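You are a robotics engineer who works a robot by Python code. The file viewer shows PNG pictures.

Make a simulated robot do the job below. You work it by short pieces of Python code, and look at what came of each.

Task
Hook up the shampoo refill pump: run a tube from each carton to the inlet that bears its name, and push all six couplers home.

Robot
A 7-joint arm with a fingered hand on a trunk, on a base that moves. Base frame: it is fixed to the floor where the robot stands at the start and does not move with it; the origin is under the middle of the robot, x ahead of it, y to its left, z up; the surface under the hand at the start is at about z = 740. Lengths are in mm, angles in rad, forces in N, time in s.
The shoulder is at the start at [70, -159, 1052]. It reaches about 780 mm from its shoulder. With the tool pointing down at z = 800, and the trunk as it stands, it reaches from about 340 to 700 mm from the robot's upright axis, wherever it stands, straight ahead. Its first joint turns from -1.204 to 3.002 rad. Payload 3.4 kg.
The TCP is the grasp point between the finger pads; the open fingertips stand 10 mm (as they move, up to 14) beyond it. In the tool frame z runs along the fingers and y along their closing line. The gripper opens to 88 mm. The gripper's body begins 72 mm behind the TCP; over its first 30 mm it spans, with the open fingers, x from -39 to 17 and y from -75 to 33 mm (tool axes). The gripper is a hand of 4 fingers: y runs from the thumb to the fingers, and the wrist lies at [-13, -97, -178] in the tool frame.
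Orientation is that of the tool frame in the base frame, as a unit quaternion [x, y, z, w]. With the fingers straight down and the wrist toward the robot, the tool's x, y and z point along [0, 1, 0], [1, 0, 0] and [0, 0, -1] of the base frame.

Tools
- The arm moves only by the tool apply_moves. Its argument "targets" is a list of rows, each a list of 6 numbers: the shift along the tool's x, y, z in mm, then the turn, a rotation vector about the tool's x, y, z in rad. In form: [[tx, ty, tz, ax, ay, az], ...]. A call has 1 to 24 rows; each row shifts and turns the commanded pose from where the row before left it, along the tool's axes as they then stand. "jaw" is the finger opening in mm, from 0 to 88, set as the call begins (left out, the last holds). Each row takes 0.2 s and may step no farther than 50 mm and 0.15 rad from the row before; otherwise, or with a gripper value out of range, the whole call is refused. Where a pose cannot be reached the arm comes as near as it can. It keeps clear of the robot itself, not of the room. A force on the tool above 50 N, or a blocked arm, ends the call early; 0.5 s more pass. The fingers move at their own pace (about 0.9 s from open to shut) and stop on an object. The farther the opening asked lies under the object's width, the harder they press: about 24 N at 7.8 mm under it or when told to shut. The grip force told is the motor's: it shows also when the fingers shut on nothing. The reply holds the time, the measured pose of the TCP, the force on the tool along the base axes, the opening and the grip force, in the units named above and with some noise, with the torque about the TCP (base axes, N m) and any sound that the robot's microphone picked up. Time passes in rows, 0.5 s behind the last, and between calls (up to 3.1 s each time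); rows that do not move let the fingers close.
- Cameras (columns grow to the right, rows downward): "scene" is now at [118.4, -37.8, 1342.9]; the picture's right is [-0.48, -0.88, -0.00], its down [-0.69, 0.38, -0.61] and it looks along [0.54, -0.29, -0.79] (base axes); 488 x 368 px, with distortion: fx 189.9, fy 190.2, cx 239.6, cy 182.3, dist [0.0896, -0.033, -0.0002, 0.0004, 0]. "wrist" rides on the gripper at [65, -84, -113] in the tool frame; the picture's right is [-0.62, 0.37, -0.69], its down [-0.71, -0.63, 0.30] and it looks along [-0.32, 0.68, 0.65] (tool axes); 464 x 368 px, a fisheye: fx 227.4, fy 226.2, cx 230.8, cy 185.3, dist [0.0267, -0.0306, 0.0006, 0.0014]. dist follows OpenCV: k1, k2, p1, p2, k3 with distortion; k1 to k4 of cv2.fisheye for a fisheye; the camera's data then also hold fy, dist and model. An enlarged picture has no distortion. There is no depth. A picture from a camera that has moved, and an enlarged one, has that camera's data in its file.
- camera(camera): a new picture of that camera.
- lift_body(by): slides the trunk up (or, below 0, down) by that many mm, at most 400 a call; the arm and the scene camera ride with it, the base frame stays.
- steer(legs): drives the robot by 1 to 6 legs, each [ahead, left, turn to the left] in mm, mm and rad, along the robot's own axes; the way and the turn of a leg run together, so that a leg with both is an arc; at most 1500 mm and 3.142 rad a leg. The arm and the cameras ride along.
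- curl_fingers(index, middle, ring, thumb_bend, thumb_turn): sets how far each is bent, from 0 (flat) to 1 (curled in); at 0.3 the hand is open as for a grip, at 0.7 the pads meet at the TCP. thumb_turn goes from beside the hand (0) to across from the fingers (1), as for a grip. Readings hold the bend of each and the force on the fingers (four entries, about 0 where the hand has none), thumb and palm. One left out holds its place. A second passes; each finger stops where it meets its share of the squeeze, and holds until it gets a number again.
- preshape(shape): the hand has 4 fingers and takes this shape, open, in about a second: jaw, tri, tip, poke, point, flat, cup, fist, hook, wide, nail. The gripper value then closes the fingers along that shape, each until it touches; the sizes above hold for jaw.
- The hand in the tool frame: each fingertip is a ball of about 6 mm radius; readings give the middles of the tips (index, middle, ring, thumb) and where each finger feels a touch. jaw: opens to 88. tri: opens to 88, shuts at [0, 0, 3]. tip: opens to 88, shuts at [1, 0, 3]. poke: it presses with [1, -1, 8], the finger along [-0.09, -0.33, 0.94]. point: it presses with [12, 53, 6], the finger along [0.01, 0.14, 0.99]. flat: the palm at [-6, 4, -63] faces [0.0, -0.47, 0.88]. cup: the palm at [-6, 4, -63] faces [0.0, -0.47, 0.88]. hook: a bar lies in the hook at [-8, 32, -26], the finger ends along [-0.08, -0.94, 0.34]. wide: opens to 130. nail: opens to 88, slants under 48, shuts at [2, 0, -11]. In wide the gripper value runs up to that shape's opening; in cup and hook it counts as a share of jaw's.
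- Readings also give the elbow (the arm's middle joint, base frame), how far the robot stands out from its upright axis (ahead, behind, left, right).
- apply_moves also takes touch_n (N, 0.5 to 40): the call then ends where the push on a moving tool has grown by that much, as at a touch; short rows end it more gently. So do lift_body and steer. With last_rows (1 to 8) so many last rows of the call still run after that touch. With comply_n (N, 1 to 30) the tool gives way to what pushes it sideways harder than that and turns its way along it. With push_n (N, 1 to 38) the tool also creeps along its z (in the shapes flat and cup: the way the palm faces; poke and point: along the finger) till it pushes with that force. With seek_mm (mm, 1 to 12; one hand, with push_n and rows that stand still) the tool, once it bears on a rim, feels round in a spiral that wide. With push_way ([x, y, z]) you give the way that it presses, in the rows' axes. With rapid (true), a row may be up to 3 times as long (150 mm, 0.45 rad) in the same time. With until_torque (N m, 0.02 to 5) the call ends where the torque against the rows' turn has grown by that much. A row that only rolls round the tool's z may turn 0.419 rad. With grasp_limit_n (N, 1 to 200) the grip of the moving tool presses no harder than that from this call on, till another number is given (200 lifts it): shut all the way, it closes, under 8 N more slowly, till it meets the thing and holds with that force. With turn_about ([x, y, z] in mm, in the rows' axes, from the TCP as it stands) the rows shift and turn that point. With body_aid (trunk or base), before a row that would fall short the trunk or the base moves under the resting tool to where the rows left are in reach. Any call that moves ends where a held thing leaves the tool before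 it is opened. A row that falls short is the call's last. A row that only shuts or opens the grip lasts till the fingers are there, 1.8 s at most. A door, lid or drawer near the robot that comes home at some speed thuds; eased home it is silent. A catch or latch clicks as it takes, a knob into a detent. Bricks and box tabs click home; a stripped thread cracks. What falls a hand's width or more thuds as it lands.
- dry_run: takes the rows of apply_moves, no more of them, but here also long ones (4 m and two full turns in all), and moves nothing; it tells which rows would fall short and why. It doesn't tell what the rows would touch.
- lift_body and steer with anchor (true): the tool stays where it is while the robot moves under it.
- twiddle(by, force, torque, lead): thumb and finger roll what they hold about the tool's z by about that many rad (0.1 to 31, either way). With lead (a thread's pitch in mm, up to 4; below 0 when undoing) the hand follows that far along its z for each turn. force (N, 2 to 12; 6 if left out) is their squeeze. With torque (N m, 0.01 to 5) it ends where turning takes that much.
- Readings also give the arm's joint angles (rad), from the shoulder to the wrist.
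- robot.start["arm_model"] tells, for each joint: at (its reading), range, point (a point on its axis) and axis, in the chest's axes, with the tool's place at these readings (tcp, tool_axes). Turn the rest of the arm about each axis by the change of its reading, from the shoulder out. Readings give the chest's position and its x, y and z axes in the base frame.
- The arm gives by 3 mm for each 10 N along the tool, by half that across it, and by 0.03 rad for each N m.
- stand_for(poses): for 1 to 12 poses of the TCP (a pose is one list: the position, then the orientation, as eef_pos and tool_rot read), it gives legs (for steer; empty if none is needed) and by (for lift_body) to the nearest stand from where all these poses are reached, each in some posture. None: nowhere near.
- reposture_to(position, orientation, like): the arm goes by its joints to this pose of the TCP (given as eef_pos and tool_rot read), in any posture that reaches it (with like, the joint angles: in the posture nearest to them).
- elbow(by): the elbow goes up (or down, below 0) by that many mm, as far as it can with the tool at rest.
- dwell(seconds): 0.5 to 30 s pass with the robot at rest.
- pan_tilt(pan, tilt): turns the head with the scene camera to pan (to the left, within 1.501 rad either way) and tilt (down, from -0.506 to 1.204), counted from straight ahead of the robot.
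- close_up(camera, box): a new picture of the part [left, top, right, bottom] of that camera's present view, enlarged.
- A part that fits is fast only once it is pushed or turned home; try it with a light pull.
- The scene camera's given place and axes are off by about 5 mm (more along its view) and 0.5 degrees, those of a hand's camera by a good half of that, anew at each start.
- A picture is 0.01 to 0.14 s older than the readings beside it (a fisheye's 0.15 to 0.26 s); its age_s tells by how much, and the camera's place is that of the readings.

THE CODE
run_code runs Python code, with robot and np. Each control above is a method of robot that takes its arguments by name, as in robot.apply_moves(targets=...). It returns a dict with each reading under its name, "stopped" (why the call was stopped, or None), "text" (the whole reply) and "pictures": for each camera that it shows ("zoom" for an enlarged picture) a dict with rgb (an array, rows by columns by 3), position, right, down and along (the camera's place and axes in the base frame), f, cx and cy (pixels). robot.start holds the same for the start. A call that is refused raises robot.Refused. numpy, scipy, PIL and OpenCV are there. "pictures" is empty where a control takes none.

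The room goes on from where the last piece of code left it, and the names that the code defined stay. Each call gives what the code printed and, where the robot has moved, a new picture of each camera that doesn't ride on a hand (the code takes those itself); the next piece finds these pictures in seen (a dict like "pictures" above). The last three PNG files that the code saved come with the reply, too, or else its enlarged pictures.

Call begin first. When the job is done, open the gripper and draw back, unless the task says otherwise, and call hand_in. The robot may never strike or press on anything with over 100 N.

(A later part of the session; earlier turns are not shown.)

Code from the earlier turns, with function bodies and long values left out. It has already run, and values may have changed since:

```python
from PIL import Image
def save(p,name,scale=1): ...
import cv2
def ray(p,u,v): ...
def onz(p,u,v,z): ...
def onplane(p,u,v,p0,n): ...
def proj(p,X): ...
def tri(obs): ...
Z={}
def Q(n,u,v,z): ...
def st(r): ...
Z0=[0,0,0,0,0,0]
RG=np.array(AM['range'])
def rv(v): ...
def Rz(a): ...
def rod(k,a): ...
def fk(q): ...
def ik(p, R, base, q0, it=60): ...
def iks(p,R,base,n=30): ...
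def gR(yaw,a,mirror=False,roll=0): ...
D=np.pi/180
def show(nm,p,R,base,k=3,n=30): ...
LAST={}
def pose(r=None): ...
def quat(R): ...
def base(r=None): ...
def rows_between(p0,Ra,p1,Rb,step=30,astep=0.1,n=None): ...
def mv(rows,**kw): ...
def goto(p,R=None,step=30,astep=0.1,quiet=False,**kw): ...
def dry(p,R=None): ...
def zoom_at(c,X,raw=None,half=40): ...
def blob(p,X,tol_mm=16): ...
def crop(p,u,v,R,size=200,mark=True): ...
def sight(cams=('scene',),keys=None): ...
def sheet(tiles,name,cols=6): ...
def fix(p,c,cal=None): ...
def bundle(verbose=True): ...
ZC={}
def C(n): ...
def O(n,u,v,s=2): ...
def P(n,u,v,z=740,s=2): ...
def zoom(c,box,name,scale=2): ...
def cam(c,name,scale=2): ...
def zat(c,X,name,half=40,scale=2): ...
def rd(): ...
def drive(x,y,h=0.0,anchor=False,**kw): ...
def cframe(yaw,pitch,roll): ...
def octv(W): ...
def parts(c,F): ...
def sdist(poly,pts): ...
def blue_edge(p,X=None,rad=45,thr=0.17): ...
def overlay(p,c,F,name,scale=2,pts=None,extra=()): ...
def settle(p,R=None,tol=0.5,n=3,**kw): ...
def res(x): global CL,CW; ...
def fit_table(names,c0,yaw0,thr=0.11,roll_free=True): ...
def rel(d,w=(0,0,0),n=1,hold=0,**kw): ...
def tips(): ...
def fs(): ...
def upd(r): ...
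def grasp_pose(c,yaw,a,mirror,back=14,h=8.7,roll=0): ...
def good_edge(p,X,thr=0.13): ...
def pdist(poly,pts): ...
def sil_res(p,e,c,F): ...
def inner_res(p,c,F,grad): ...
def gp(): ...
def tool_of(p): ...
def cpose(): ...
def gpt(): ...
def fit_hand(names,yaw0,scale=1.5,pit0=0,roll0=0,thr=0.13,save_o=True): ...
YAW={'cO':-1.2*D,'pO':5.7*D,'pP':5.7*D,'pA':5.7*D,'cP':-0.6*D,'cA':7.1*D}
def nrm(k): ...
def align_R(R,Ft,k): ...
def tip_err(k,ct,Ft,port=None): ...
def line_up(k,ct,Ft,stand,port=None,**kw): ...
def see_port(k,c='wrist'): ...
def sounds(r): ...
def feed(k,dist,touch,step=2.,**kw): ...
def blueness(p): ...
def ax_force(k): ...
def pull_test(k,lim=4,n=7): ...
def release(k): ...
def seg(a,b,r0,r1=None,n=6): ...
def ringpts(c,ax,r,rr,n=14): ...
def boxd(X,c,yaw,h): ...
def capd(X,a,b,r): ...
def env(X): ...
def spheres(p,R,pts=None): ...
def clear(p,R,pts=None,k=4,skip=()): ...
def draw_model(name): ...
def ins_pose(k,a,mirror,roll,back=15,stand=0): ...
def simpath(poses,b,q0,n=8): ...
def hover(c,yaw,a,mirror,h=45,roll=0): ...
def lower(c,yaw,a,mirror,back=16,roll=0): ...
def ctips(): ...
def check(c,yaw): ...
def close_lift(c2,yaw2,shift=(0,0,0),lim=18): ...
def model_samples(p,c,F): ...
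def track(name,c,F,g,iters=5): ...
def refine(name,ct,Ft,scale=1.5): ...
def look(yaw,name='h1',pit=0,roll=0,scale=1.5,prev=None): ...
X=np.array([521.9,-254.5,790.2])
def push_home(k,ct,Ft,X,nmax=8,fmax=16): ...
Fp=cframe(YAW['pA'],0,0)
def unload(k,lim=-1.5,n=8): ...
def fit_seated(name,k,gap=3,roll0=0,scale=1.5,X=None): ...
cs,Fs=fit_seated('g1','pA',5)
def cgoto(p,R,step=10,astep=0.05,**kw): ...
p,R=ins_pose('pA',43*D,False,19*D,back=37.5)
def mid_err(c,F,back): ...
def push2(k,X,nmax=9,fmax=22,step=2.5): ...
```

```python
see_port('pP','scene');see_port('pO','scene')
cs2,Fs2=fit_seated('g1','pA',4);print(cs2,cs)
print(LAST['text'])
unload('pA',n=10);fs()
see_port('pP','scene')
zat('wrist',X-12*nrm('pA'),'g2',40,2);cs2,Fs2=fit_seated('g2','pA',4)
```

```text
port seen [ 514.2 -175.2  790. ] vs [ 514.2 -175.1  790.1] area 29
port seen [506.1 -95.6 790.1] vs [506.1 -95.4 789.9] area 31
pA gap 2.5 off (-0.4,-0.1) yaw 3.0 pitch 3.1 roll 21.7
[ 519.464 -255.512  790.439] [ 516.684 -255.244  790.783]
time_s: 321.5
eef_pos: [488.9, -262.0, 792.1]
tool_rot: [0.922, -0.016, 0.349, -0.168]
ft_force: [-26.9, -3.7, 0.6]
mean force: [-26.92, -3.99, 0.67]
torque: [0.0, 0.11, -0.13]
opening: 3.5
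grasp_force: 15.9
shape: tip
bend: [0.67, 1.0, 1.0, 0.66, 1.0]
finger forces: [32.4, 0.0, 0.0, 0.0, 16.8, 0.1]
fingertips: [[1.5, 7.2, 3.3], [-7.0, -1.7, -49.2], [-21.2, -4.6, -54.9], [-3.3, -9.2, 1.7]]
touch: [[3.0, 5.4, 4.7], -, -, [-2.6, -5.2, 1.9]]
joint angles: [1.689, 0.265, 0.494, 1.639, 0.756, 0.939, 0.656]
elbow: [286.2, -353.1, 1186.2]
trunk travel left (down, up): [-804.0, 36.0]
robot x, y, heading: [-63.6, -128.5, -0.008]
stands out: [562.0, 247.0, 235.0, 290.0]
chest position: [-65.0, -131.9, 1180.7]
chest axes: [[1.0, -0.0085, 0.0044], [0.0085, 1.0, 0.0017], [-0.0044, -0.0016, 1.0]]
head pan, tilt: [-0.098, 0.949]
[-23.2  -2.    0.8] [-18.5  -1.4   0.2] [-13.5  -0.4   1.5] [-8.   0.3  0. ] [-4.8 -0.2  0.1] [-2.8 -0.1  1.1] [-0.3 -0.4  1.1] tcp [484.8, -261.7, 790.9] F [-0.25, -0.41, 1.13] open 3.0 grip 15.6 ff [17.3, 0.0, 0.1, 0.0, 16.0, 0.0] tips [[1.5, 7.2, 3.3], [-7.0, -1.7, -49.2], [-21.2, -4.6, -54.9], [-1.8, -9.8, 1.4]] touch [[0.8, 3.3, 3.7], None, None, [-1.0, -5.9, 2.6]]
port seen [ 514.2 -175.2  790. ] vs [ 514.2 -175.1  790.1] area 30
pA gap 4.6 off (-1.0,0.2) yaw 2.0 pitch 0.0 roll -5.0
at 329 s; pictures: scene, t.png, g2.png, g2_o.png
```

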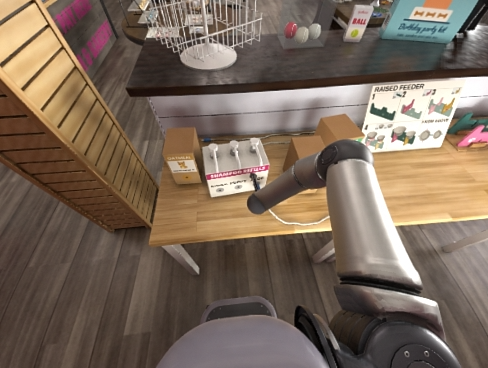

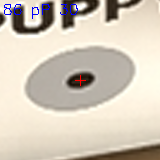

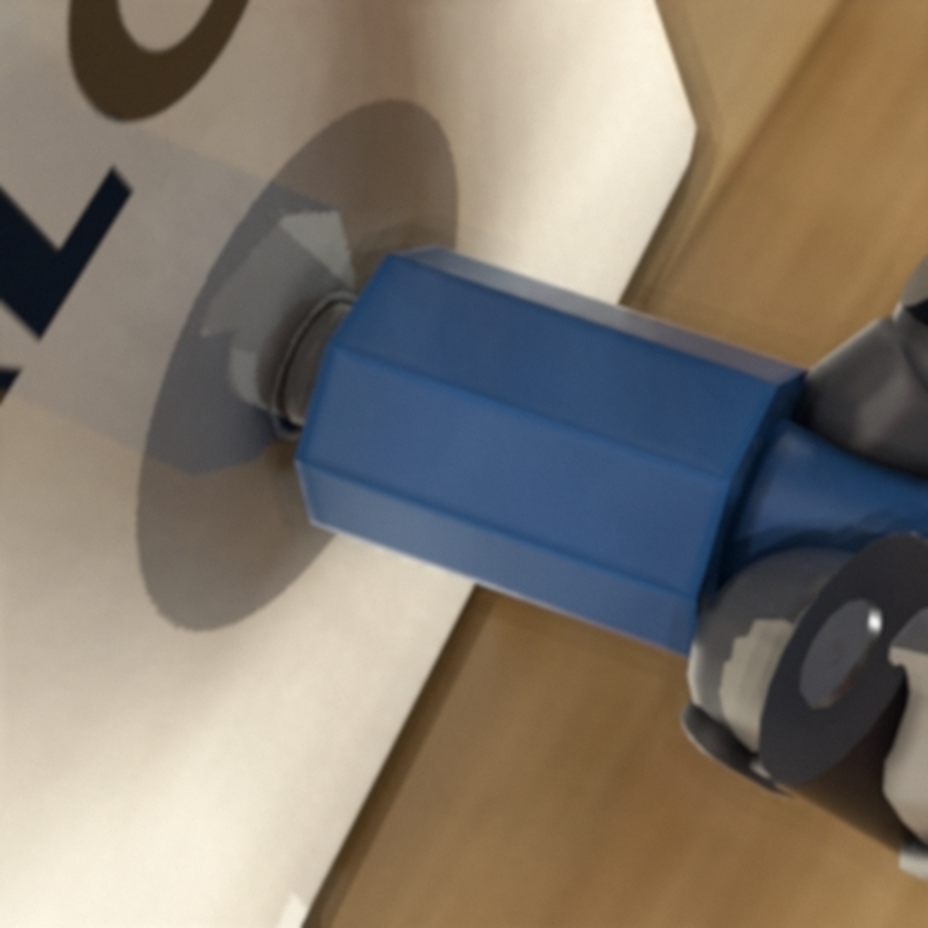

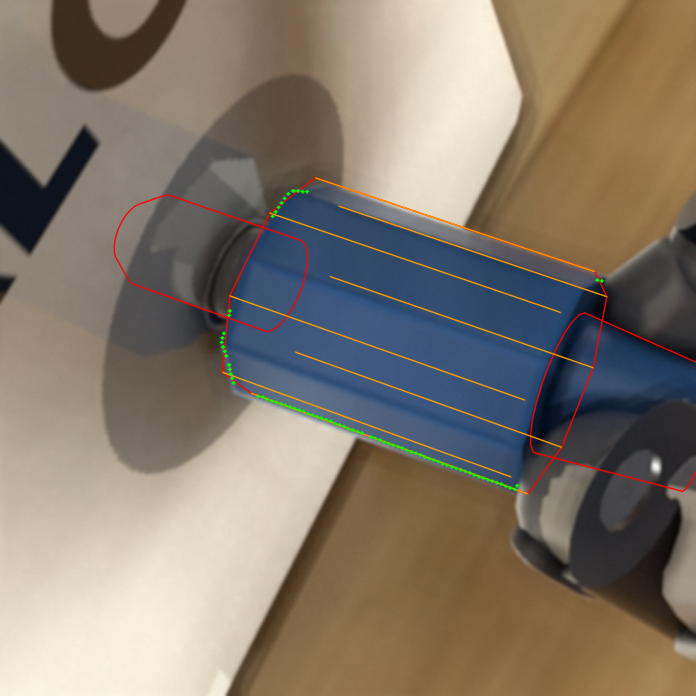

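```python
def wrench(k,X,n=3):
    Fs_=[];Ts=[]
    for i in range(n):
        r=rd();sounds(r);HEARD.append(r['text']);Fs_.append(LAST['mean force']);Ts.append(LAST['torque'])
    F=np.mean(Fs_,0);T=np.mean(Ts,0);r=((pose()[0]+cpose()[0])/2-(X+4.5*nrm(k)))/1000
    Fp=cframe(YAW[k],0,0);return Fp.T@F,Fp.T@(T+np.cross(r,F))
HEARD=[]
def push3(k,X,nmax=12,fmax=28,step=2.5,gain=12):
    Fp=cframe(YAW[k],0,0);HEARD.clear();f,M=wrench(k,X);print('f',f.round(1),'M',M.round(2))
    for i in range(nmax):
        big=np.hypot(M[1],M[2])>0.09
        d=[0.5 if big else step,np.clip(-M[2]*gain,-1.5,1.5),np.clip(M[1]*gain,-1.5,1.5)]
        r=rel(Fp@d,n=2,touch_n=10);HEARD.append(r['text']);sounds(r)
        if r['stopped']: print(r['stopped'])
        f,M=wrench(k,X,2);print(np.round(d,1),'f',f.round(1),'M',M.round(2),'ff',LAST['finger forces'][0],LAST['finger forces'][4],'open',LAST['opening'],'tips',((ctips()-X)@Fp)[[0,3]].round(1).tolist())
        if any('snap' in t or 'click' in t for t in HEARD): return True
        if f[0]<-fmax or LAST['opening']>11.5+(LAST['shape']=='tri')*5: return False
    return False
rel(Fp@[0,1.5,0],w=[0,0,-7*D],n=4);rd();fs()
print(push3('pA',X))
zat('wrist',X-20*nrm('pA'),'g1',55,1.5)
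```

```text
tcp [484.7, -260.0, 790.2] F [-0.14, -0.07, 0.86] open 3.0 grip 15.5 ff [16.8, 0.0, 0.1, 0.0, 15.8, 0.0] tips [[1.8, 6.1, 3.3], [-7.0, -1.7, -49.2], [-21.2, -4.6, -54.9], [-1.0, -9.1, 1.8]] touch [[1.0, 4.4, 4.4], None, None, [-1.0, -6.0, 1.9]]
f [ 0.7 -0.4  1.8] M [-0.03  0.07 -0.01]
[2.5 0.1 0.9] f [-3.  -0.2 -0.1] M [ 0.02  0.02 -0.03] ff 17.8 15.7 open 3.0 tips [[-33.7, -8.3, -3.6], [-36.4, 6.7, 0.5]]
[2.5 0.3 0.3] f [-7.5 -0.8  0.3] M [ 0.01  0.04 -0.05] ff 19.6 15.8 open 3.0 tips [[-33.2, -8.4, -3.4], [-35.9, 6.6, 0.7]]
[2.5 0.6 0.5] f [-11.1  -1.6  -1. ] M [ 0.02 -0.01 -0.01] ff 22.1 15.6 open 3.0 tips [[-32.4, -7.1, -2.0], [-36.1, 8.7, 1.6]]
>> heard: snap
[ 2.5  0.2 -0.2] f [-10.8  -1.8  -0.1] M [-0.01  0.04 -0.03] ff 22.3 15.6 open 3.0 tips [[-28.6, -7.2, -3.4], [-32.2, 8.6, 0.1]]
True
at 339 s; pictures: scene, g1.png
```

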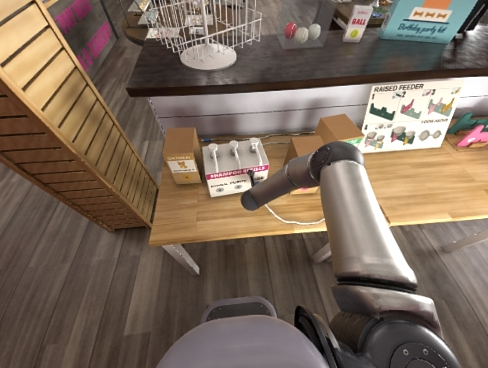

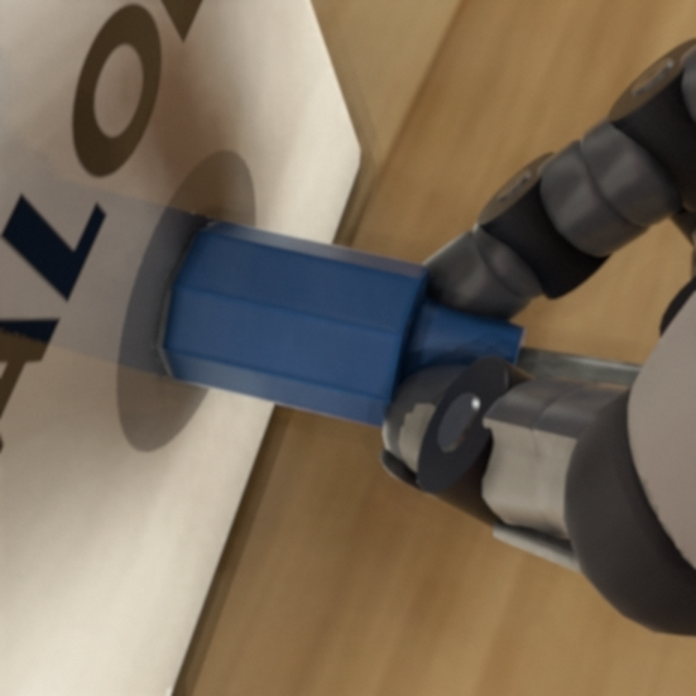

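```python
unload('pA');pull_test('pA',lim=3.5,n=4)
release('pA')
zat('wrist',X-15*nrm('pA'),'g1',50,1.5);fit_seated('g1','pA',0.5)
```

```text
[-7.5 -0.1 -0.5] [-2.6 -0.6 -0.7] [-2.  -1.  -0.9] [-0.9 -0.5 -0.8] moved [-0.4  2.3 -1.7] f [2.6 0.  0.5] grip 16.1
moved [-0.8  2.2 -0.6] f [ 5.3  0.6 -0.2] grip 15.6
35.0 [0.43, 0.11, -0.25]
None
pA gap 0.5 off (-0.9,-0.2) yaw 1.9 pitch 3.2 roll 25.2
at 350 s; pictures: scene, g1.png, g1_o.png
```

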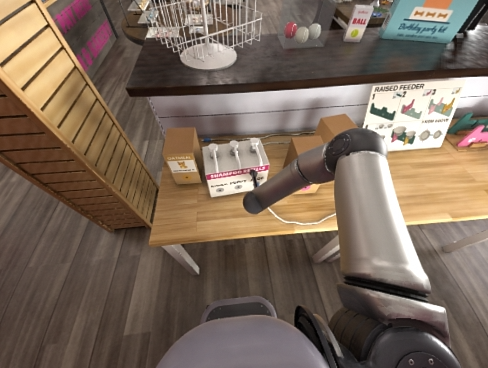

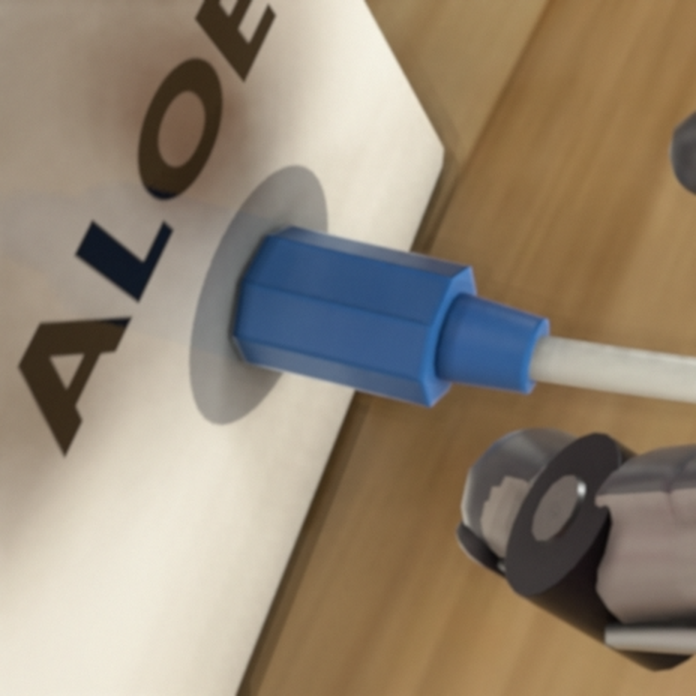

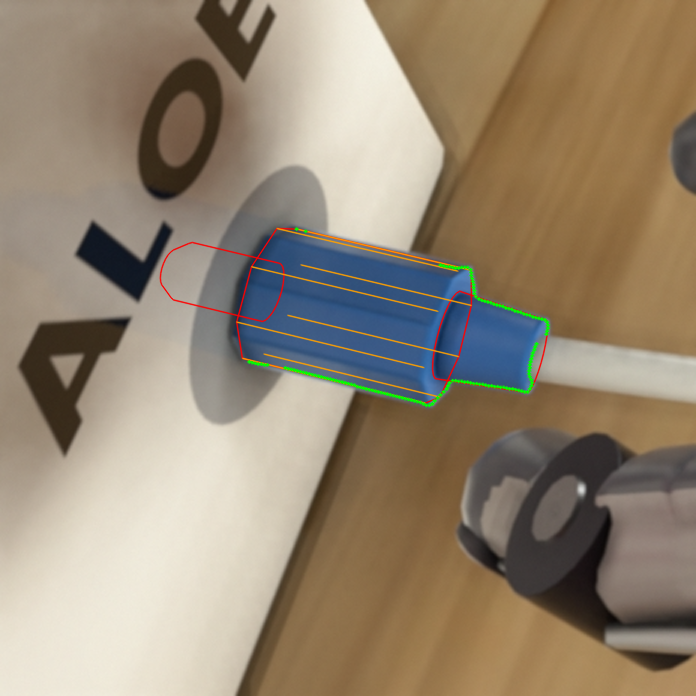

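```python
goto([400,-230,950],gR(0,35*D,False,10*D),step=20,astep=0.08)
Rt=gR(-75*D,0*D,False)
simpath([([380,-120,1000],Rt)],base(),LAST['joint angles']);dry([380,-120,1000],Rt)
Rt2=gR(-45*D,-10*D,False);simpath([([380,-120,1000],Rt2)],base(),LAST['joint angles']);dry([380,-120,1000],Rt2)
```

```text
at [ 400.5 -228.7  950. ] err [0.5 1.3 0. ] aerr 0.002 F [-0.3, 0.1, -0.1] q [2.18 0.29 0.68 2.17 1.26 1.3  0.49] elb [ 245. -351. 1321.]
  e0.000 m0.24 q6min1.35 [1.89 0.09 1.03 1.2  2.47 1.77 0.64] elb [ 280. -292. 1257.] wr [ 470.  -83. 1178.] (87, 'thumb', 'spout')
every row is in reach
fingertips at the last pose, as now bent (base frame): [[356.0, -127.0, 996.0], [380.0, -113.0, 1039.0], [379.0, -99.0, 1047.0], [403.0, -114.0, 997.0]]
  e0.000 m0.15 q6min1.32 [1.91 0.05 1.02 1.2  2.36 1.85 0.1 ] elb [ 279. -279. 1260.] wr [ 461.  -64. 1177.] (89, 'thumb', 'spout')
every row is in reach
fingertips at the last pose, as now bent (base frame): [[361.0, -137.0, 996.0], [381.0, -118.0, 1040.0], [374.0, -107.0, 1050.0], [396.0, -102.0, 997.0]]
at 352 s; pictures: scene
```

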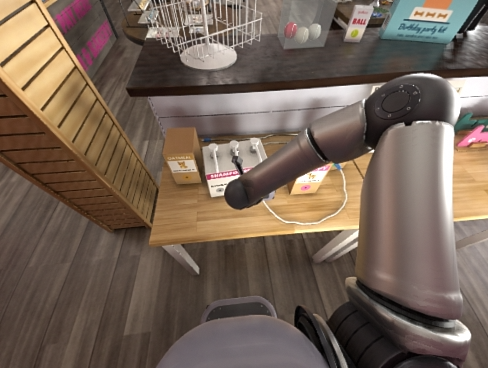

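```python
goto([380,-120,1000],Rt,step=20,astep=0.08);rd()
cam('wrist','self1',2)
p=C('self1');im=cv2.resize(p['rgb'],None,fx=2,fy=2,interpolation=cv2.INTER_CUBIC);b=base()
for z in (0,300,740,940,1100):
    for x in (-200,-100,0,100,200):
        X_=np.array([b[0]+x,b[1],z]);
        if np.dot(X_-p['position'],p['along'])>0:
            u,v=proj(p,X_)[0]*2;cv2.circle(im,(int(u),int(v)),2,(0,255,0),-1);cv2.putText(im,'%d,%d'%(x,z),(int(u)+3,int(v)),0,.35,(0,255,255),1)
Image.fromarray(im).save('self1m.png')
```

```text
at [ 379.8 -122.6  998.8] err [-0.2 -2.6 -1.2] aerr 0.007 F [0.3, 0.6, -0.8] q [1.89 0.1  1.04 1.2  2.46 1.77 0.64] elb [ 278. -296. 1255.]
at 357 s; pictures: scene, self1.png, self1m.png
```

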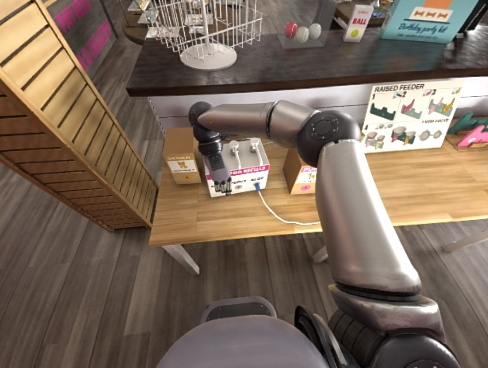

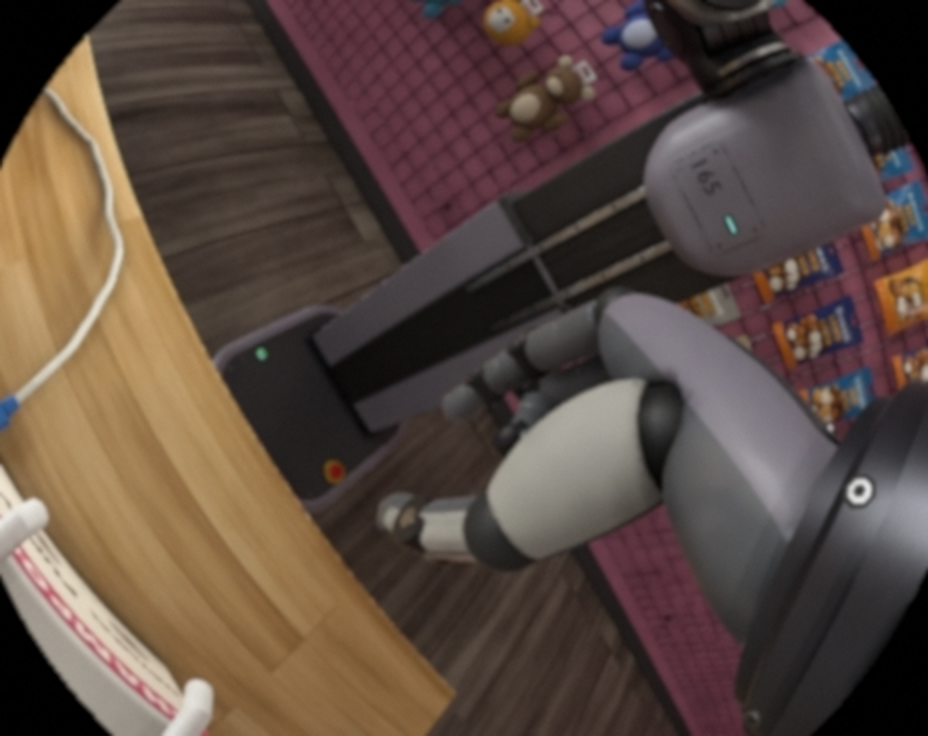

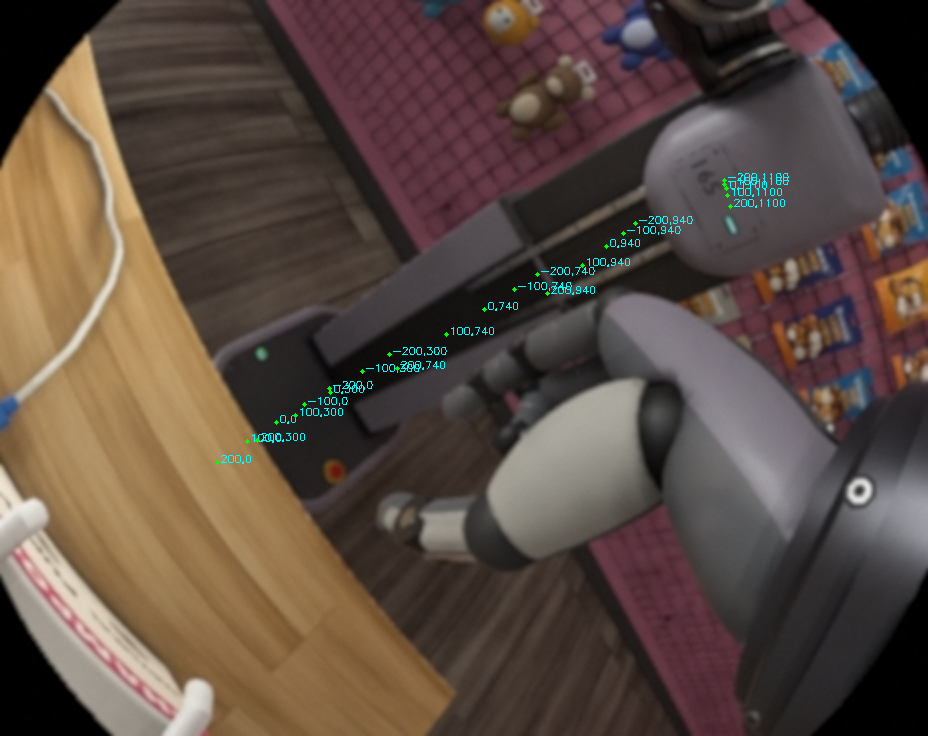

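```python
cB=np.array([812,-586,748.7]);yB=-88*D
for a in (35,45,50):
  pg,Rg=grasp_pose(cB,yB,a*D,True,13)
  for b in [(250,-330,0,1200),(250,-250,0,1200),(230,-300,0.25,1200),(250,-400,0,1200)]:
    print(a,b);simpath([([720,-400,1100],gR(-90*D,10*D,True)),([790,-480,900],Rg),(pg+[0,0,30],Rg),(pg,Rg)],b,[1.8,.3,.5,1.6,.5,1,-.8],n=5)
```

```text
35 (250, -330, 0, 1200)
  e0.001 m0.31 q6min0.86 [ 2.65  0.4   0.66  2.12  1.57  0.89 -1.72] elb [ 464. -580. 1424.] wr [ 623. -382. 1277.] (14, 'fing', 'counter')
  e0.000 m0.40 q6min0.86 [ 2.05  0.06  0.35  1.75  1.06  0.92 -1.46] elb [ 580. -494. 1306.] wr [ 690. -392. 1053.] (43, 'palm', 'counter')
  e0.000 m0.48 q6min0.76 [ 1.67  0.16  0.21  1.4   0.77  0.76 -1.33] elb [ 598. -528. 1201.] wr [ 712. -483.  934.] (9, 'flange', 'cA')
  e0.000 m0.55 q6min0.75 [ 1.57  0.15  0.21  1.29  0.76  0.75 -1.32] elb [ 597. -523. 1171.] wr [ 712. -483.  904.] (9, 'flange', 'cA')
35 (250, -250, 0, 1200)
  e0.001 m0.14 q6min0.71 [ 2.83  0.49  0.36  2.18  1.56  0.71 -1.87] elb [ 422. -530. 1432.] wr [ 623. -382. 1277.] (14, 'fing', 'counter')
  e0.000 m0.26 q6min0.67 [ 2.09  0.21  0.22  1.81  0.87  0.82 -1.42] elb [ 572. -462. 1313.] wr [ 690. -392. 1053.] (43, 'palm', 'counter')
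  e0.000 m0.64 q6min0.66 [ 1.67  0.34  0.16  1.36  0.59  0.66 -1.31] elb [ 586. -496. 1199.] wr [ 712. -483.  934.] (9, 'flange', 'cA')
  e0.000 m0.72 q6min0.65 [ 1.56  0.32  0.18  1.25  0.58  0.65 -1.29] elb [ 586. -491. 1169.] wr [ 712. -483.  904.] (9, 'flange', 'cA')
35 (230, -300, 0.25, 1200)
  e0.001 m0.04 q6min0.85 [ 2.93  0.63  0.24  2.24  1.51  0.87 -1.78] elb [ 450. -572. 1419.] wr [ 623. -382. 1277.] (17, 'fing', 'counter')
  e0.000 m0.18 q6min0.84 [ 2.13  0.42  0.16  1.87  0.89  0.92 -1.41] elb [ 590. -485. 1313.] wr [ 690. -392. 1053.] (43, 'palm', 'counter')
  e0.000 m0.70 q6min0.75 [ 1.71  0.54  0.13  1.47  0.6   0.75 -1.26] elb [ 607. -513. 1207.] wr [ 712. -483.  934.] (9, 'flange', 'cA')
  e0.000 m0.92 q6min0.73 [ 1.59  0.52  0.17  1.36  0.59  0.73 -1.23] elb [ 608. -506. 1178.] wr [ 712. -483.  904.] (9, 'flange', 'cA')
35 (250, -400, 0, 1200)
  e0.001 m0.45 q6min0.96 [ 2.52  0.26  0.86  1.99  1.6   1.02 -1.63] elb [ 496. -609. 1413.] wr [ 623. -382. 1277.] (14, 'fing', 'counter')
  e0.000 m0.33 q6min0.99 [ 2.   -0.07  0.47  1.64  1.21  1.01 -1.52] elb [ 583. -525. 1292.] wr [ 690. -392. 1053.] (43, 'palm', 'counter')
  e0.000 m0.34 q6min0.84 [ 1.65  0.02  0.27  1.36  0.94  0.84 -1.39] elb [ 601. -556. 1196.] wr [ 712. -483.  934.] (9, 'flange', 'cA')
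  e0.000 m0.41 q6min0.82 [ 1.55  0.    0.26  1.25  0.92  0.82 -1.39] elb [ 599. -552. 1166.] wr [ 712. -483.  904.] (9, 'flange', 'cA')
45 (250, -330, 0, 1200)
  e0.001 m0.31 q6min0.86 [ 2.65  0.4   0.66  2.12  1.57  0.89 -1.72] elb [ 464. -580. 1424.] wr [ 623. -382. 1277.] (14, 'fing', 'counter')
  e0.000 m0.33 q6min0.89 [ 2.   -0.07  0.32  1.69  1.15  1.03 -1.52] elb [ 584. -459. 1293.] wr [ 689. -367. 1035.] (45, 'fing', 'counter')
  e0.000 m0.35 q6min0.87 [ 1.62  0.04  0.14  1.33  0.9   0.87 -1.41] elb [ 600. -494. 1185.] wr [ 712. -458.  915.] (21, 'fore', 'cP')
  e0.000 m0.43 q6min0.86 [ 1.5   0.03  0.14  1.21  0.9   0.86 -1.42] elb [ 597. -491. 1154.] wr [ 711. -458.  886.] (8, 'fore', 'cP')
45 (250, -250, 0, 1200)
  e0.001 m0.14 q6min0.71 [ 2.83  0.49  0.36  2.18  1.56  0.71 -1.87] elb [ 422. -530. 1432.] wr [ 623. -382. 1277.] (14, 'fing', 'counter')
  e0.000 m0.26 q6min0.69 [ 2.04  0.07  0.19  1.77  0.96  0.93 -1.45] elb [ 581. -423. 1302.] wr [ 689. -367. 1035.] (45, 'fing', 'counter')
  e0.000 m0.50 q6min0.78 [ 1.62  0.19  0.08  1.32  0.72  0.78 -1.35] elb [ 595. -460. 1185.] wr [ 712. -458.  915.] (20, 'fore', 'cP')
  e0.001 m0.58 q6min0.76 [ 1.51  0.18  0.09  1.19  0.73  0.76 -1.35] elb [ 593. -456. 1154.] wr [ 711. -458.  886.] (7, 'fore', 'cP')
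45 (230, -300, 0.25, 1200)
  e0.001 m0.04 q6min0.85 [ 2.93  0.63  0.24  2.24  1.51  0.87 -1.78] elb [ 450. -572. 1419.] wr [ 623. -382. 1277.] (17, 'fing', 'counter')
  e0.000 m0.19 q6min0.86 [ 2.06  0.28  0.15  1.82  0.98  1.03 -1.44] elb [ 598. -445. 1303.] wr [ 689. -367. 1035.] (45, 'fing', 'counter')
  e0.000 m0.71 q6min0.86 [ 1.65  0.4   0.08  1.42  0.74  0.86 -1.31] elb [ 615. -474. 1192.] wr [ 712. -458.  915.] (24, 'fore', 'cP')
  e0.000 m0.78 q6min0.84 [ 1.53  0.38  0.1   1.3   0.75  0.84 -1.3 ] elb [ 613. -469. 1162.] wr [ 711. -458.  886.] (14, 'fore', 'cP')
45 (250, -400, 0, 1200)
  e0.001 m0.45 q6min0.96 [ 2.52  0.26  0.86  1.99  1.6   1.02 -1.63] elb [ 496. -609. 1413.] wr [ 623. -382. 1277.] (14, 'fing', 'counter')
  e0.000 m0.21 q6min1.03 [ 1.95 -0.19  0.44  1.56  1.29  1.12 -1.61] elb [ 582. -494. 1277.] wr [ 689. -367. 1035.] (45, 'fing', 'counter')
  e0.000 m0.23 q6min0.95 [ 1.59 -0.09  0.22  1.27  1.05  0.95 -1.5 ] elb [ 598. -526. 1178.] wr [ 712. -458.  915.] (19, 'fore', 'cP')
  e0.001 m0.30 q6min0.94 [ 1.48 -0.1   0.2   1.14  1.05  0.94 -1.51] elb [ 593. -524. 1146.] wr [ 711. -458.  886.] (6, 'fore', 'cP')
50 (250, -330, 0, 1200)
  e0.001 m0.31 q6min0.86 [ 2.65  0.4   0.66  2.12  1.57  0.89 -1.72] elb [ 464. -580. 1424.] wr [ 623. -382. 1277.] (14, 'fing', 'counter')
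  e0.000 m0.27 q6min0.90 [ 1.97 -0.13  0.31  1.65  1.19  1.08 -1.56] elb [ 584. -444. 1284.] wr [ 689. -355. 1024.] (45, 'palm', 'counter')
  e0.000 m0.29 q6min0.93 [ 1.58 -0.02  0.12  1.28  0.96  0.93 -1.46] elb [ 599. -479. 1174.] wr [ 711. -446.  905.] (15, 'fore', 'cP')
  e0.001 m0.38 q6min0.91 [ 1.46 -0.02  0.11  1.15  0.97  0.91 -1.48] elb [ 594. -478. 1142.] wr [ 711. -446.  875.] (1, 'fore', 'cP')
50 (250, -250, 0, 1200)
  e0.001 m0.14 q6min0.71 [ 2.83  0.49  0.36  2.18  1.56  0.71 -1.87] elb [ 422. -530. 1432.] wr [ 623. -382. 1277.] (14, 'fing', 'counter')
  e0.001 m0.26 q6min0.70 [ 2.01  0.01  0.17  1.74  1.    0.99 -1.47] elb [ 585. -405. 1294.] wr [ 689. -355. 1024.] (45, 'palm', 'counter')
  e0.000 m0.43 q6min0.83 [ 1.58  0.13  0.05  1.29  0.79  0.83 -1.39] elb [ 597. -444. 1175.] wr [ 711. -446.  905.] (15, 'fore', 'cP')
  e0.001 m0.53 q6min0.82 [ 1.47  0.13  0.05  1.15  0.8   0.82 -1.4 ] elb [ 593. -441. 1144.] wr [ 711. -446.  875.] (1, 'fore', 'cP')
50 (230, -300, 0.25, 1200)
  e0.001 m0.04 q6min0.85 [ 2.93  0.63  0.24  2.24  1.51  0.87 -1.78] elb [ 450. -572. 1419.] wr [ 623. -382. 1277.] (17, 'fing', 'counter')
  e0.000 m0.20 q6min0.87 [ 2.02  0.22  0.14  1.79  1.03  1.08 -1.47] elb [ 601. -427. 1295.] wr [ 689. -355. 1024.] (45, 'palm', 'counter')
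  e0.000 m0.64 q6min0.91 [ 1.61  0.33  0.06  1.38  0.81  0.91 -1.35] elb [ 616. -457. 1182.] wr [ 711. -446.  905.] (19, 'fore', 'cP')
  e0.001 m0.72 q6min0.89 [ 1.49  0.32  0.08  1.26  0.82  0.89 -1.35] elb [ 613. -454. 1151.] wr [ 711. -446.  875.] (8, 'fore', 'cP')
50 (250, -400, 0, 1200)
  e0.001 m0.45 q6min0.96 [ 2.52  0.26  0.86  1.99  1.6   1.02 -1.63] elb [ 496. -609. 1413.] wr [ 623. -382. 1277.] (14, 'fing', 'counter')
  e0.000 m0.16 q6min1.04 [ 1.92 -0.24  0.41  1.51  1.32  1.18 -1.66] elb [ 581. -480. 1267.] wr [ 689. -355. 1024.] (45, 'palm', 'counter')
  e0.000 m0.17 q6min1.01 [ 1.55 -0.14  0.19  1.21  1.11  1.01 -1.56] elb [ 595. -513. 1166.] wr [ 711. -446.  905.] (13, 'fore', 'cP')
  e0.001 m0.25 q6min0.99 [ 1.43 -0.15  0.17  1.07  1.1   0.99 -1.58] elb [ 589. -512. 1134.] wr [ 711. -446.  875.] (-2, 'fore', 'cP')
at 357 s; pictures: none, as the robot has not moved
```

```python
bB=(245,-290,0.15,1200)
for a,ro in ((30,-8),(35,-8),(40,-10)):
    pg,Rg=grasp_pose(cB,yB,a*D,True,31,roll=ro*D)
    print(a,ro);q=simpath([([740,-400,1080],Rg),([790,-480,900],Rg),(pg+[0,0,30],Rg),(pg,Rg)],bB,[1.8,.3,.5,1.6,.5,1,-.8],n=4)
    print(clear(pg,Rg,ik(pg,Rg,bB,q)[2],6))
for a in (70,90,110):
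    print(a);simpath([([790,-480,850],Rg),([775,-400,1100],gR(yB,50*D,True)),([770,-360,1300],gR(yB,a*D,True)),([760,-350,1470],gR(yB,a*D,True))],bB,q,n=6)
```

```text
30 -8
  e0.001 m0.33 q6min0.93 [ 2.64  0.36  0.45  2.04  1.62  1.03 -1.99] elb [ 499. -499. 1422.] wr [ 664. -325. 1252.] (7, 'palm', 'counter')
  e0.000 m0.43 q6min0.76 [ 2.14  0.38  0.22  1.81  1.1   0.76 -1.65] elb [ 585. -499. 1319.] wr [ 714. -405. 1072.] (33, 'palm', 'counter')
  e0.000 m0.78 q6min0.60 [ 1.73  0.46  0.2   1.42  0.85  0.6  -1.54] elb [ 607. -516. 1214.] wr [ 736. -478.  953.] (25, 'flange', 'cA')
  e0.001 m0.84 q6min0.58 [ 1.62  0.44  0.22  1.32  0.83  0.58 -1.51] elb [ 608. -510. 1186.] wr [ 736. -478.  923.] (25, 'flange', 'cA')
[(4, 'fing', 'table'), (20, 'thumb', 'table'), (25, 'flange', 'cA'), (32, 'ring', 'table'), (37, 'fore', 'cA'), (38, 'fing', 'wall')]
35 -8
  e0.001 m0.35 q6min0.96 [ 2.62  0.31  0.46  2.03  1.6   1.09 -1.99] elb [ 504. -485. 1421.] wr [ 662. -311. 1245.] (7, 'palm', 'counter')
  e0.000 m0.46 q6min0.83 [ 2.12  0.33  0.22  1.8   1.11  0.83 -1.66] elb [ 590. -484. 1315.] wr [ 712. -391. 1065.] (33, 'palm', 'counter')
  e0.000 m0.75 q6min0.67 [ 1.71  0.4   0.18  1.41  0.88  0.67 -1.55] elb [ 611. -501. 1210.] wr [ 734. -464.  946.] (32, 'flange', 'cA')
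  e0.001 m0.79 q6min0.65 [ 1.6   0.38  0.2   1.31  0.87  0.65 -1.53] elb [ 612. -495. 1181.] wr [ 734. -464.  916.] (32, 'flange', 'cA')
[(3, 'fing', 'table'), (19, 'thumb', 'table'), (32, 'flange', 'cA'), (32, 'ring', 'table'), (38, 'fing', 'wall'), (38, 'fore', 'cP')]
40 -10
  e0.001 m0.38 q6min0.98 [ 2.58  0.26  0.48  2.    1.62  1.14 -2.05] elb [ 511. -471. 1419.] wr [ 666. -298. 1239.] (6, 'palm', 'counter')
  e0.000 m0.49 q6min0.88 [ 2.09  0.28  0.23  1.76  1.17  0.88 -1.74] elb [ 594. -468. 1311.] wr [ 716. -378. 1059.] (32, 'palm', 'counter')
  e0.000 m0.70 q6min0.71 [ 1.69  0.34  0.17  1.38  0.97  0.71 -1.64] elb [ 614. -485. 1204.] wr [ 738. -451.  940.] (38, 'fing', 'wall')
  e0.001 m0.73 q6min0.69 [ 1.58  0.32  0.18  1.26  0.97  0.69 -1.63] elb [ 614. -479. 1174.] wr [ 738. -451.  910.] (38, 'fing', 'wall')
[(1, 'fing', 'table'), (19, 'thumb', 'table'), (32, 'ring', 'table'), (38, 'fing', 'wall'), (39, 'fore', 'cP'), (40, 'thumb', 'cA')]
70
  e0.000 m0.66 q6min0.73 [ 1.93  0.26  0.23  1.66  1.1   0.87 -1.65] elb [ 609. -460. 1270.] wr [ 716. -378. 1009.] (42, 'fing', 'wall')
  e0.000 m0.42 q6min0.94 [ 2.55  0.12  0.44  1.93  1.49  1.21 -1.94] elb [ 516. -430. 1418.] wr [ 674. -275. 1224.] (25, 'fing', 'counter')
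  e0.000 m0.21 q6min1.26 [ 2.76 -0.04  0.56  1.6   1.67  1.51 -2.56] elb [ 458. -391. 1451.] wr [ 668. -201. 1373.] (87, 'fing', 'counter')
  e0.144 m0.02 q6min1.53 [ 2.74 -0.04  0.73  1.    1.58  1.72 -2.98] elb [ 459. -385. 1449.] wr [ 658. -191. 1543.] (226, 'flange', 'rack')
90
  e0.000 m0.66 q6min0.73 [ 1.93  0.26  0.23  1.66  1.1   0.87 -1.65] elb [ 609. -460. 1270.] wr [ 716. -378. 1009.] (42, 'fing', 'wall')
  e0.000 m0.42 q6min0.94 [ 2.55  0.12  0.44  1.93  1.49  1.21 -1.94] elb [ 516. -430. 1418.] wr [ 674. -275. 1224.] (25, 'fing', 'counter')
  e0.000 m0.21 q6min1.29 [ 2.72 -0.19  0.47  1.66  1.53  1.57 -2.6 ] elb [ 459. -351. 1439.] wr [ 667. -186. 1313.] (87, 'fing', 'counter')
  e0.158 m0.02 q6min1.57 [ 2.85 -0.17  0.51  1.23  1.57  1.57 -2.98] elb [ 430. -360. 1455.] wr [ 657. -175. 1483.] (218, 'flange', 'rack')
110
  e0.000 m0.66 q6min0.73 [ 1.93  0.26  0.23  1.66  1.1   0.87 -1.65] elb [ 609. -460. 1270.] wr [ 716. -378. 1009.] (42, 'fing', 'wall')
  e0.000 m0.42 q6min0.94 [ 2.55  0.12  0.44  1.93  1.49  1.21 -1.94] elb [ 516. -430. 1418.] wr [ 674. -275. 1224.] (25, 'fing', 'counter')
  e0.000 m0.07 q6min1.32 [ 2.67 -0.33  0.36  1.74  1.39  1.61 -2.62] elb [ 462. -315. 1422.] wr [ 667. -192. 1251.] (86, 'fing', 'counter')
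  e0.122 m0.02 q6min1.36 [ 2.95 -0.38  0.26  1.46  1.56  1.36 -2.98] elb [ 397. -314. 1447.] wr [ 658. -182. 1421.] (221, 'flange', 'rack')
at 357 s; pictures: none, as the robot has not moved
```

```python
q1=np.array([2.55,0.12,0.44,1.93,1.49,1.21,-1.94]);out=[]
for yw in (-120,-90,-60,-30):
  for a in (40,60,80,100):
    for ro in (0,20,40,60):
        R=gR(yw*D,a*D,True,ro*D);q,e,pts=ik([770,-350,1460],R,bB,q1)
        m=np.minimum(q-RG[:,0],RG[:,1]-q).min()
        if e<2e-3: out.append((round(m,2),yw,a,ro,round(np.arcsin(R[2,1])/D),q.round(2).tolist(),pts[5].round().tolist()))
for o in sorted(out,reverse=True)[:16]: print(o)
```

```text
(np.float64(0.2), -120, 40, 40, 40, [2.76, -0.2, 0.46, 1.02, 1.64, 1.72, -2.2], [678.0, -176.0, 1508.0])
(np.float64(0.14), -120, 40, 60, 60, [2.83, -0.25, 0.4, 1.28, 1.46, 1.7, -1.83], [672.0, -173.0, 1448.0])
(np.float64(0.14), -120, 40, 20, 20, [2.55, -0.24, 0.44, 0.48, 1.79, 1.87, -2.66], [701.0, -189.0, 1562.0])
(np.float64(0.13), -90, 80, 20, 20, [2.84, -0.18, 0.48, 1.27, 1.5, 1.58, -2.71], [664.0, -177.0, 1468.0])
(np.float64(0.12), -90, 100, 20, 20, [2.79, -0.28, 0.36, 1.34, 1.36, 1.62, -2.76], [685.0, -173.0, 1410.0])
(np.float64(0.12), -90, 80, 40, 40, [2.85, -0.24, 0.41, 1.37, 1.38, 1.61, -2.31], [668.0, -177.0, 1431.0])
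(np.float64(0.09), -90, 60, 20, 20, [2.88, -0.05, 0.6, 1.22, 1.64, 1.53, -2.65], [645.0, -202.0, 1521.0])
(np.float64(0.08), -90, 80, 60, 60, [2.81, -0.33, 0.31, 1.39, 1.32, 1.69, -1.95], [684.0, -177.0, 1398.0])
(np.float64(0.07), -120, 60, 40, 40, [2.56, -0.33, 0.28, 0.77, 1.55, 1.86, -2.47], [724.0, -153.0, 1474.0])
(np.float64(0.06), -90, 40, 20, 20, [2.91, 0.1, 0.69, 1.21, 1.76, 1.45, -2.58], [630.0, -245.0, 1563.0])
(np.float64(0.05), -30, 40, 60, 60, [2.92, 1.09, 0.9, 2.01, 0.85, 0.48, -2.15], [593.0, -448.0, 1448.0])
(np.float64(0.04), -90, 100, 40, 40, [2.72, -0.36, 0.24, 1.3, 1.3, 1.71, -2.43], [708.0, -173.0, 1384.0])
(np.float64(0.03), -60, 100, 60, 60, [2.94, -0.27, 0.33, 1.7, 1.08, 1.59, -1.73], [653.0, -213.0, 1367.0])
(np.float64(0.03), -120, 60, 60, 60, [2.6, -0.37, 0.21, 0.99, 1.44, 1.86, -2.11], [727.0, -155.0, 1426.0])
(np.float64(0.02), -30, 100, 60, 60, [2.95, 0.35, 0.62, 2.06, 0.43, 1.55, -1.7], [600.0, -289.0, 1367.0])
(np.float64(0.02), -30, 100, 40, 40, [2.95, 0.55, 0.71, 2.11, 0.37, 1.33, -2.15], [585.0, -315.0, 1384.0])
at 357 s; pictures: none, as the robot has not moved
```

```python
pg,Rg=grasp_pose(cB,yB,37*D,True,31,roll=-9*D)
goto([400,-220,1030],gR(10*D,10*D),step=25,astep=0.1)
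goto([420,-260,1070],gR(90*D,-10*D),step=25,astep=0.1)
goto([420,-260,1070],Rg,step=25,astep=0.1,jaw=28)
upd(robot.lift_body(by=min(20,LAST['trunk travel left (down, up)'][1]-5)));rd()
print(base(),pose()[0],LAST['trunk travel left (down, up)'])
drive(60,-290,0.0)
robot.pan_tilt(pan=0,tilt=1.2);cam('scene','s',2)
```

```text
at [ 399.6 -215.8 1030. ] err [-0.4  4.2  0. ] aerr 0.009 F [-0.2, -0.1, 0.9] q [ 2.25  0.35  0.92  1.96  1.66  1.57 -0.34] elb [ 225. -369. 1340.]
at [ 420.3 -264.1 1069.7] err [ 0.3 -4.1 -0.3] aerr 0.005 F [0.4, 0.4, -0.4] q [ 2.46  0.77  0.8   2.14  1.35  1.11 -1.87] elb [ 160. -468. 1336.]
at [ 418.6 -257.1 1070.8] err [-1.4  2.9  0.8] aerr 0.005 F [0.6, -0.4, 0.4] q [ 2.42  0.41  0.8   1.98  1.48  1.35 -2.08] elb [ 196. -382. 1367.]
(-60.5, -129.4, -0.008299809412211027, 1200.4) [ 419.1 -258.4 1091. ] [-824.0, 16.0]
base [  57.5   -292.6      0.001 1199.4  ] tcp [537.8, -416.0, 1091.2]
at 370 s; pictures: scene, s.png
```

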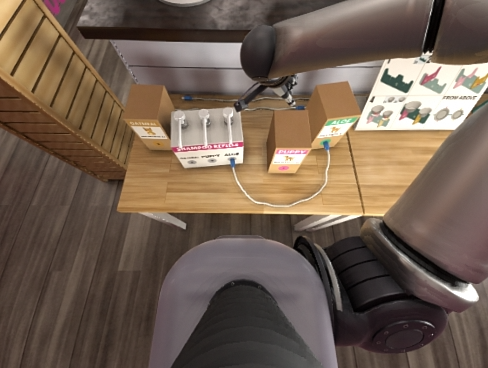

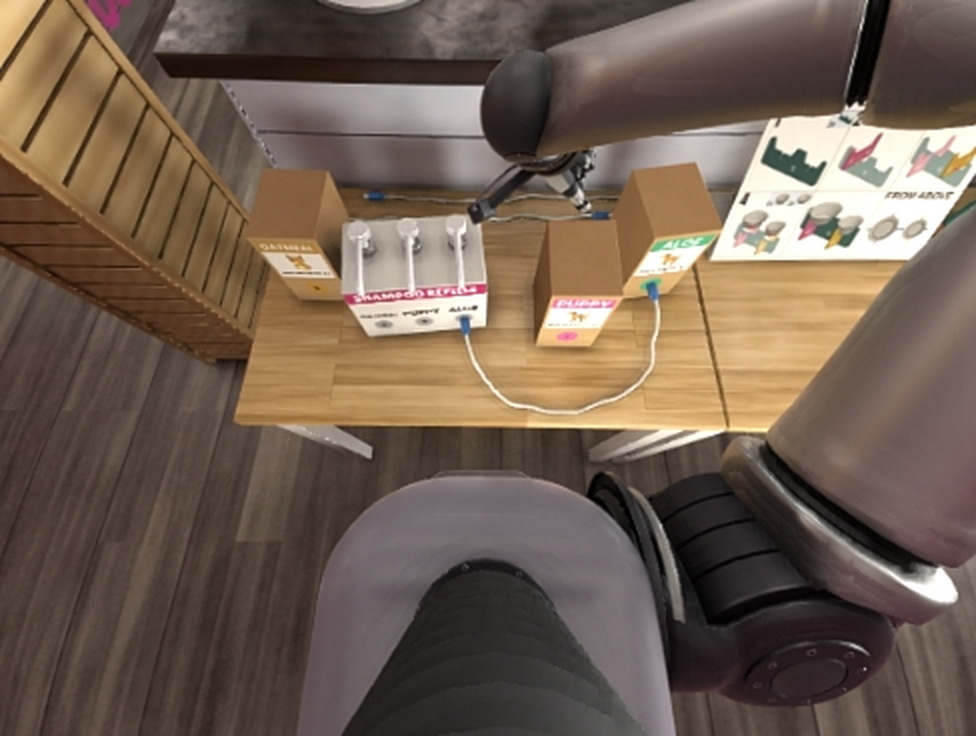

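```python
drive(240,-290,0.0)
print(LAST['text'])
robot.pan_tilt(pan=0,tilt=1.0)
cam('wrist','w',2)
b=base();simpath([([740,-400,1000],Rg),([790,-480,900],Rg),(pg+[0,0,30],Rg),(pg,Rg)],b,LAST['joint angles'],n=4)
```

```text
base [ 238.8   -290.3     -0.002 1200.1  ] tcp [719.0, -414.6, 1090.5]
time_s: 372.8
eef_pos: [719.0, -414.6, 1090.5]
tool_rot: [0.635, 0.7, -0.274, 0.176]
ft_force: [0.2, -0.5, -0.7]
mean force: [0.13, 0.31, 0.07]
torque: [0.04, 0.02, 0.01]
opening: 27.8
grasp_force: 0.0
shape: tip
bend: [0.57, 0.93, 0.95, 0.58, 1.0]
finger forces: [0.0, 0.0, 0.0, 0.0, 0.0, 0.0]
fingertips: [[0.4, 20.5, 2.9], [-7.3, -3.5, -39.3], [-20.6, -5.6, -47.3], [1.3, -21.0, 2.4]]
joint angles: [2.407, 0.417, 0.815, 1.981, 1.468, 1.358, -2.087]
elbow: [500.1, -544.4, 1384.2]
trunk travel left (down, up): [-822.0, 18.0]
robot x, y, heading: [238.2, -289.4, 0.0]
stands out: [525.0, 240.0, 263.0, 325.0]
chest position: [238.8, -290.3, 1200.1]
chest axes: [[1.0, -0.0023, -0.0008], [0.0023, 1.0, 0.0009], [0.0008, -0.0009, 1.0]]
head pan, tilt: [-0.002, 1.201]
  e0.000 m0.55 q6min1.27 [ 2.17  0.28  0.74  1.87  1.32  1.27 -1.91] elb [ 545. -509. 1339.] wr [ 664. -306. 1163.] (64, 'fing', 'counter')
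  e0.000 m0.68 q6min1.04 [ 1.93  0.35  0.57  1.63  1.09  1.04 -1.92] elb [ 567. -530. 1272.] wr [ 714. -386. 1063.] (35, 'palm', 'counter')
  e0.000 m0.76 q6min0.79 [ 1.58  0.35  0.49  1.23  0.93  0.79 -1.9 ] elb [ 575. -533. 1178.] wr [ 737. -459.  944.] (36, 'flange', 'cA')
  e0.001 m0.72 q6min0.76 [ 1.48  0.32  0.5   1.12  0.92  0.76 -1.89] elb [ 574. -523. 1150.] wr [ 736. -459.  914.] (27, 'fore', 'cP')
at 374 s; pictures: scene, w.png
```

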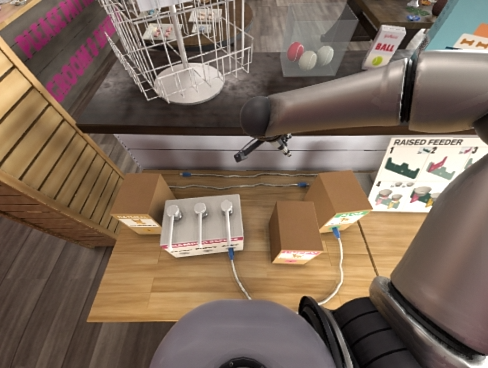

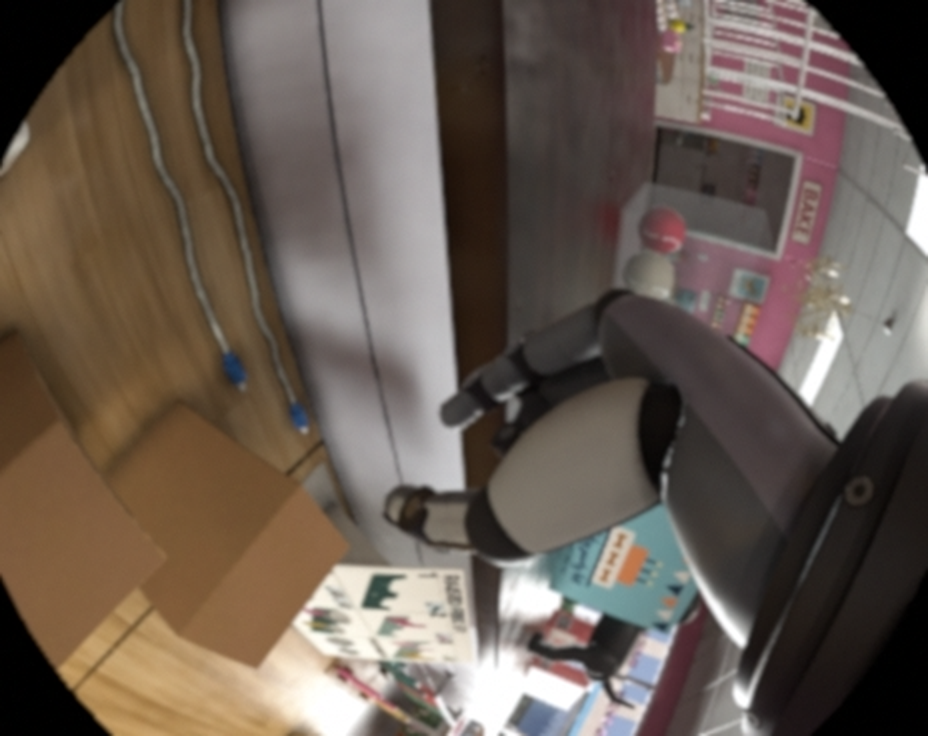

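```python
print('wall foot',P('w',232,100),P('w',262,250),P('w',300,390))
Z['s']=seen['scene'];ZC['s']='scene'
for uv in ((437,100),(452,300)): 
    o,d=ray(*O('w',*uv));print('lower edge',o+d*(1010-o[2])/d[2])
for uv in ((503,100),(507,300)): 
    o,d=ray(*O('w',*uv));print('upper edge',o+d*(1052-o[2])/d[2])
print('C right',P('w',300,420,749))
def arm_clear(k=4):
    q=LAST['joint angles'];b=base();pts=fk(q)[2]@Rz(b[2]).T+[b[0],b[1],b[3]];return clear(*pose(),pts,k)
goto([745,-400,1000],Rg,step=15);print(arm_clear())
upd(robot.elbow(by=40));print(LAST['elbow'])
goto([785,-470,900],Rg,step=15,touch_n=4);print(arm_clear())
goto(pg+[-5,10,45],Rg,step=15,touch_n=4);rd();print(arm_clear())
zat('wrist',cB+[0,15,0],'g1',55,1);c,yaw=fit_table(['g1'],cB,yB)
```

```text
wall foot [ 897.733 -301.449  740.   ] [ 893.79  -465.722  740.   ] [ 886.253 -657.637  740.   ]
lower edge [ 849.366 -320.409 1010.   ]
lower edge [ 849.875 -443.648 1010.   ]
upper edge [ 841.479 -319.683 1052.   ]
upper edge [ 843.092 -429.586 1052.   ]
C right [ 865.276 -689.41   749.   ]
at [ 744.9 -400.7 1000.5] err [-0.1 -0.7  0.5] aerr 0.003 F [-0.2, -0.7, -1.2] q [ 2.18  0.28  0.74  1.86  1.32  1.26 -1.92] elb [ 545. -508. 1336.]
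[(59, 'fing', 'counter'), (66, 'palm', 'counter'), (70, 'ring', 'counter'), (96, 'cam', 'spout')]
[528.4, -461.4, 1372.1]
at [ 783.2 -467.9  899. ] err [-1.8  2.1 -1. ] aerr 0.002 F [0.1, 0.4, -0.3] q [ 2.04  0.13  0.36  1.66  1.24  0.87 -1.79] elb [ 568. -475. 1303.]
[(43, 'palm', 'counter'), (52, 'ring', 'counter'), (57, 'fing', 'counter'), (67, 'cam', 'pump')]
at [ 809.2 -544.3  793.4] err [ 2.  -1.1 -2.5] aerr 0.002 F [-1.0, 1.0, -0.2] q [ 1.7   0.19  0.24  1.3   1.07  0.68 -1.75] elb [ 585. -496. 1209.]
[(41, 'fing', 'wall'), (41, 'thumb', 'cA'), (43, 'flange', 'cA'), (45, 'fing', 'table')]
fit c [ 811.4 -581.8  748.7] yaw/roll deg [-88.9  -3.6] median|r| 0.13
at 389 s; pictures: scene, g1.png, g1_o.png
```

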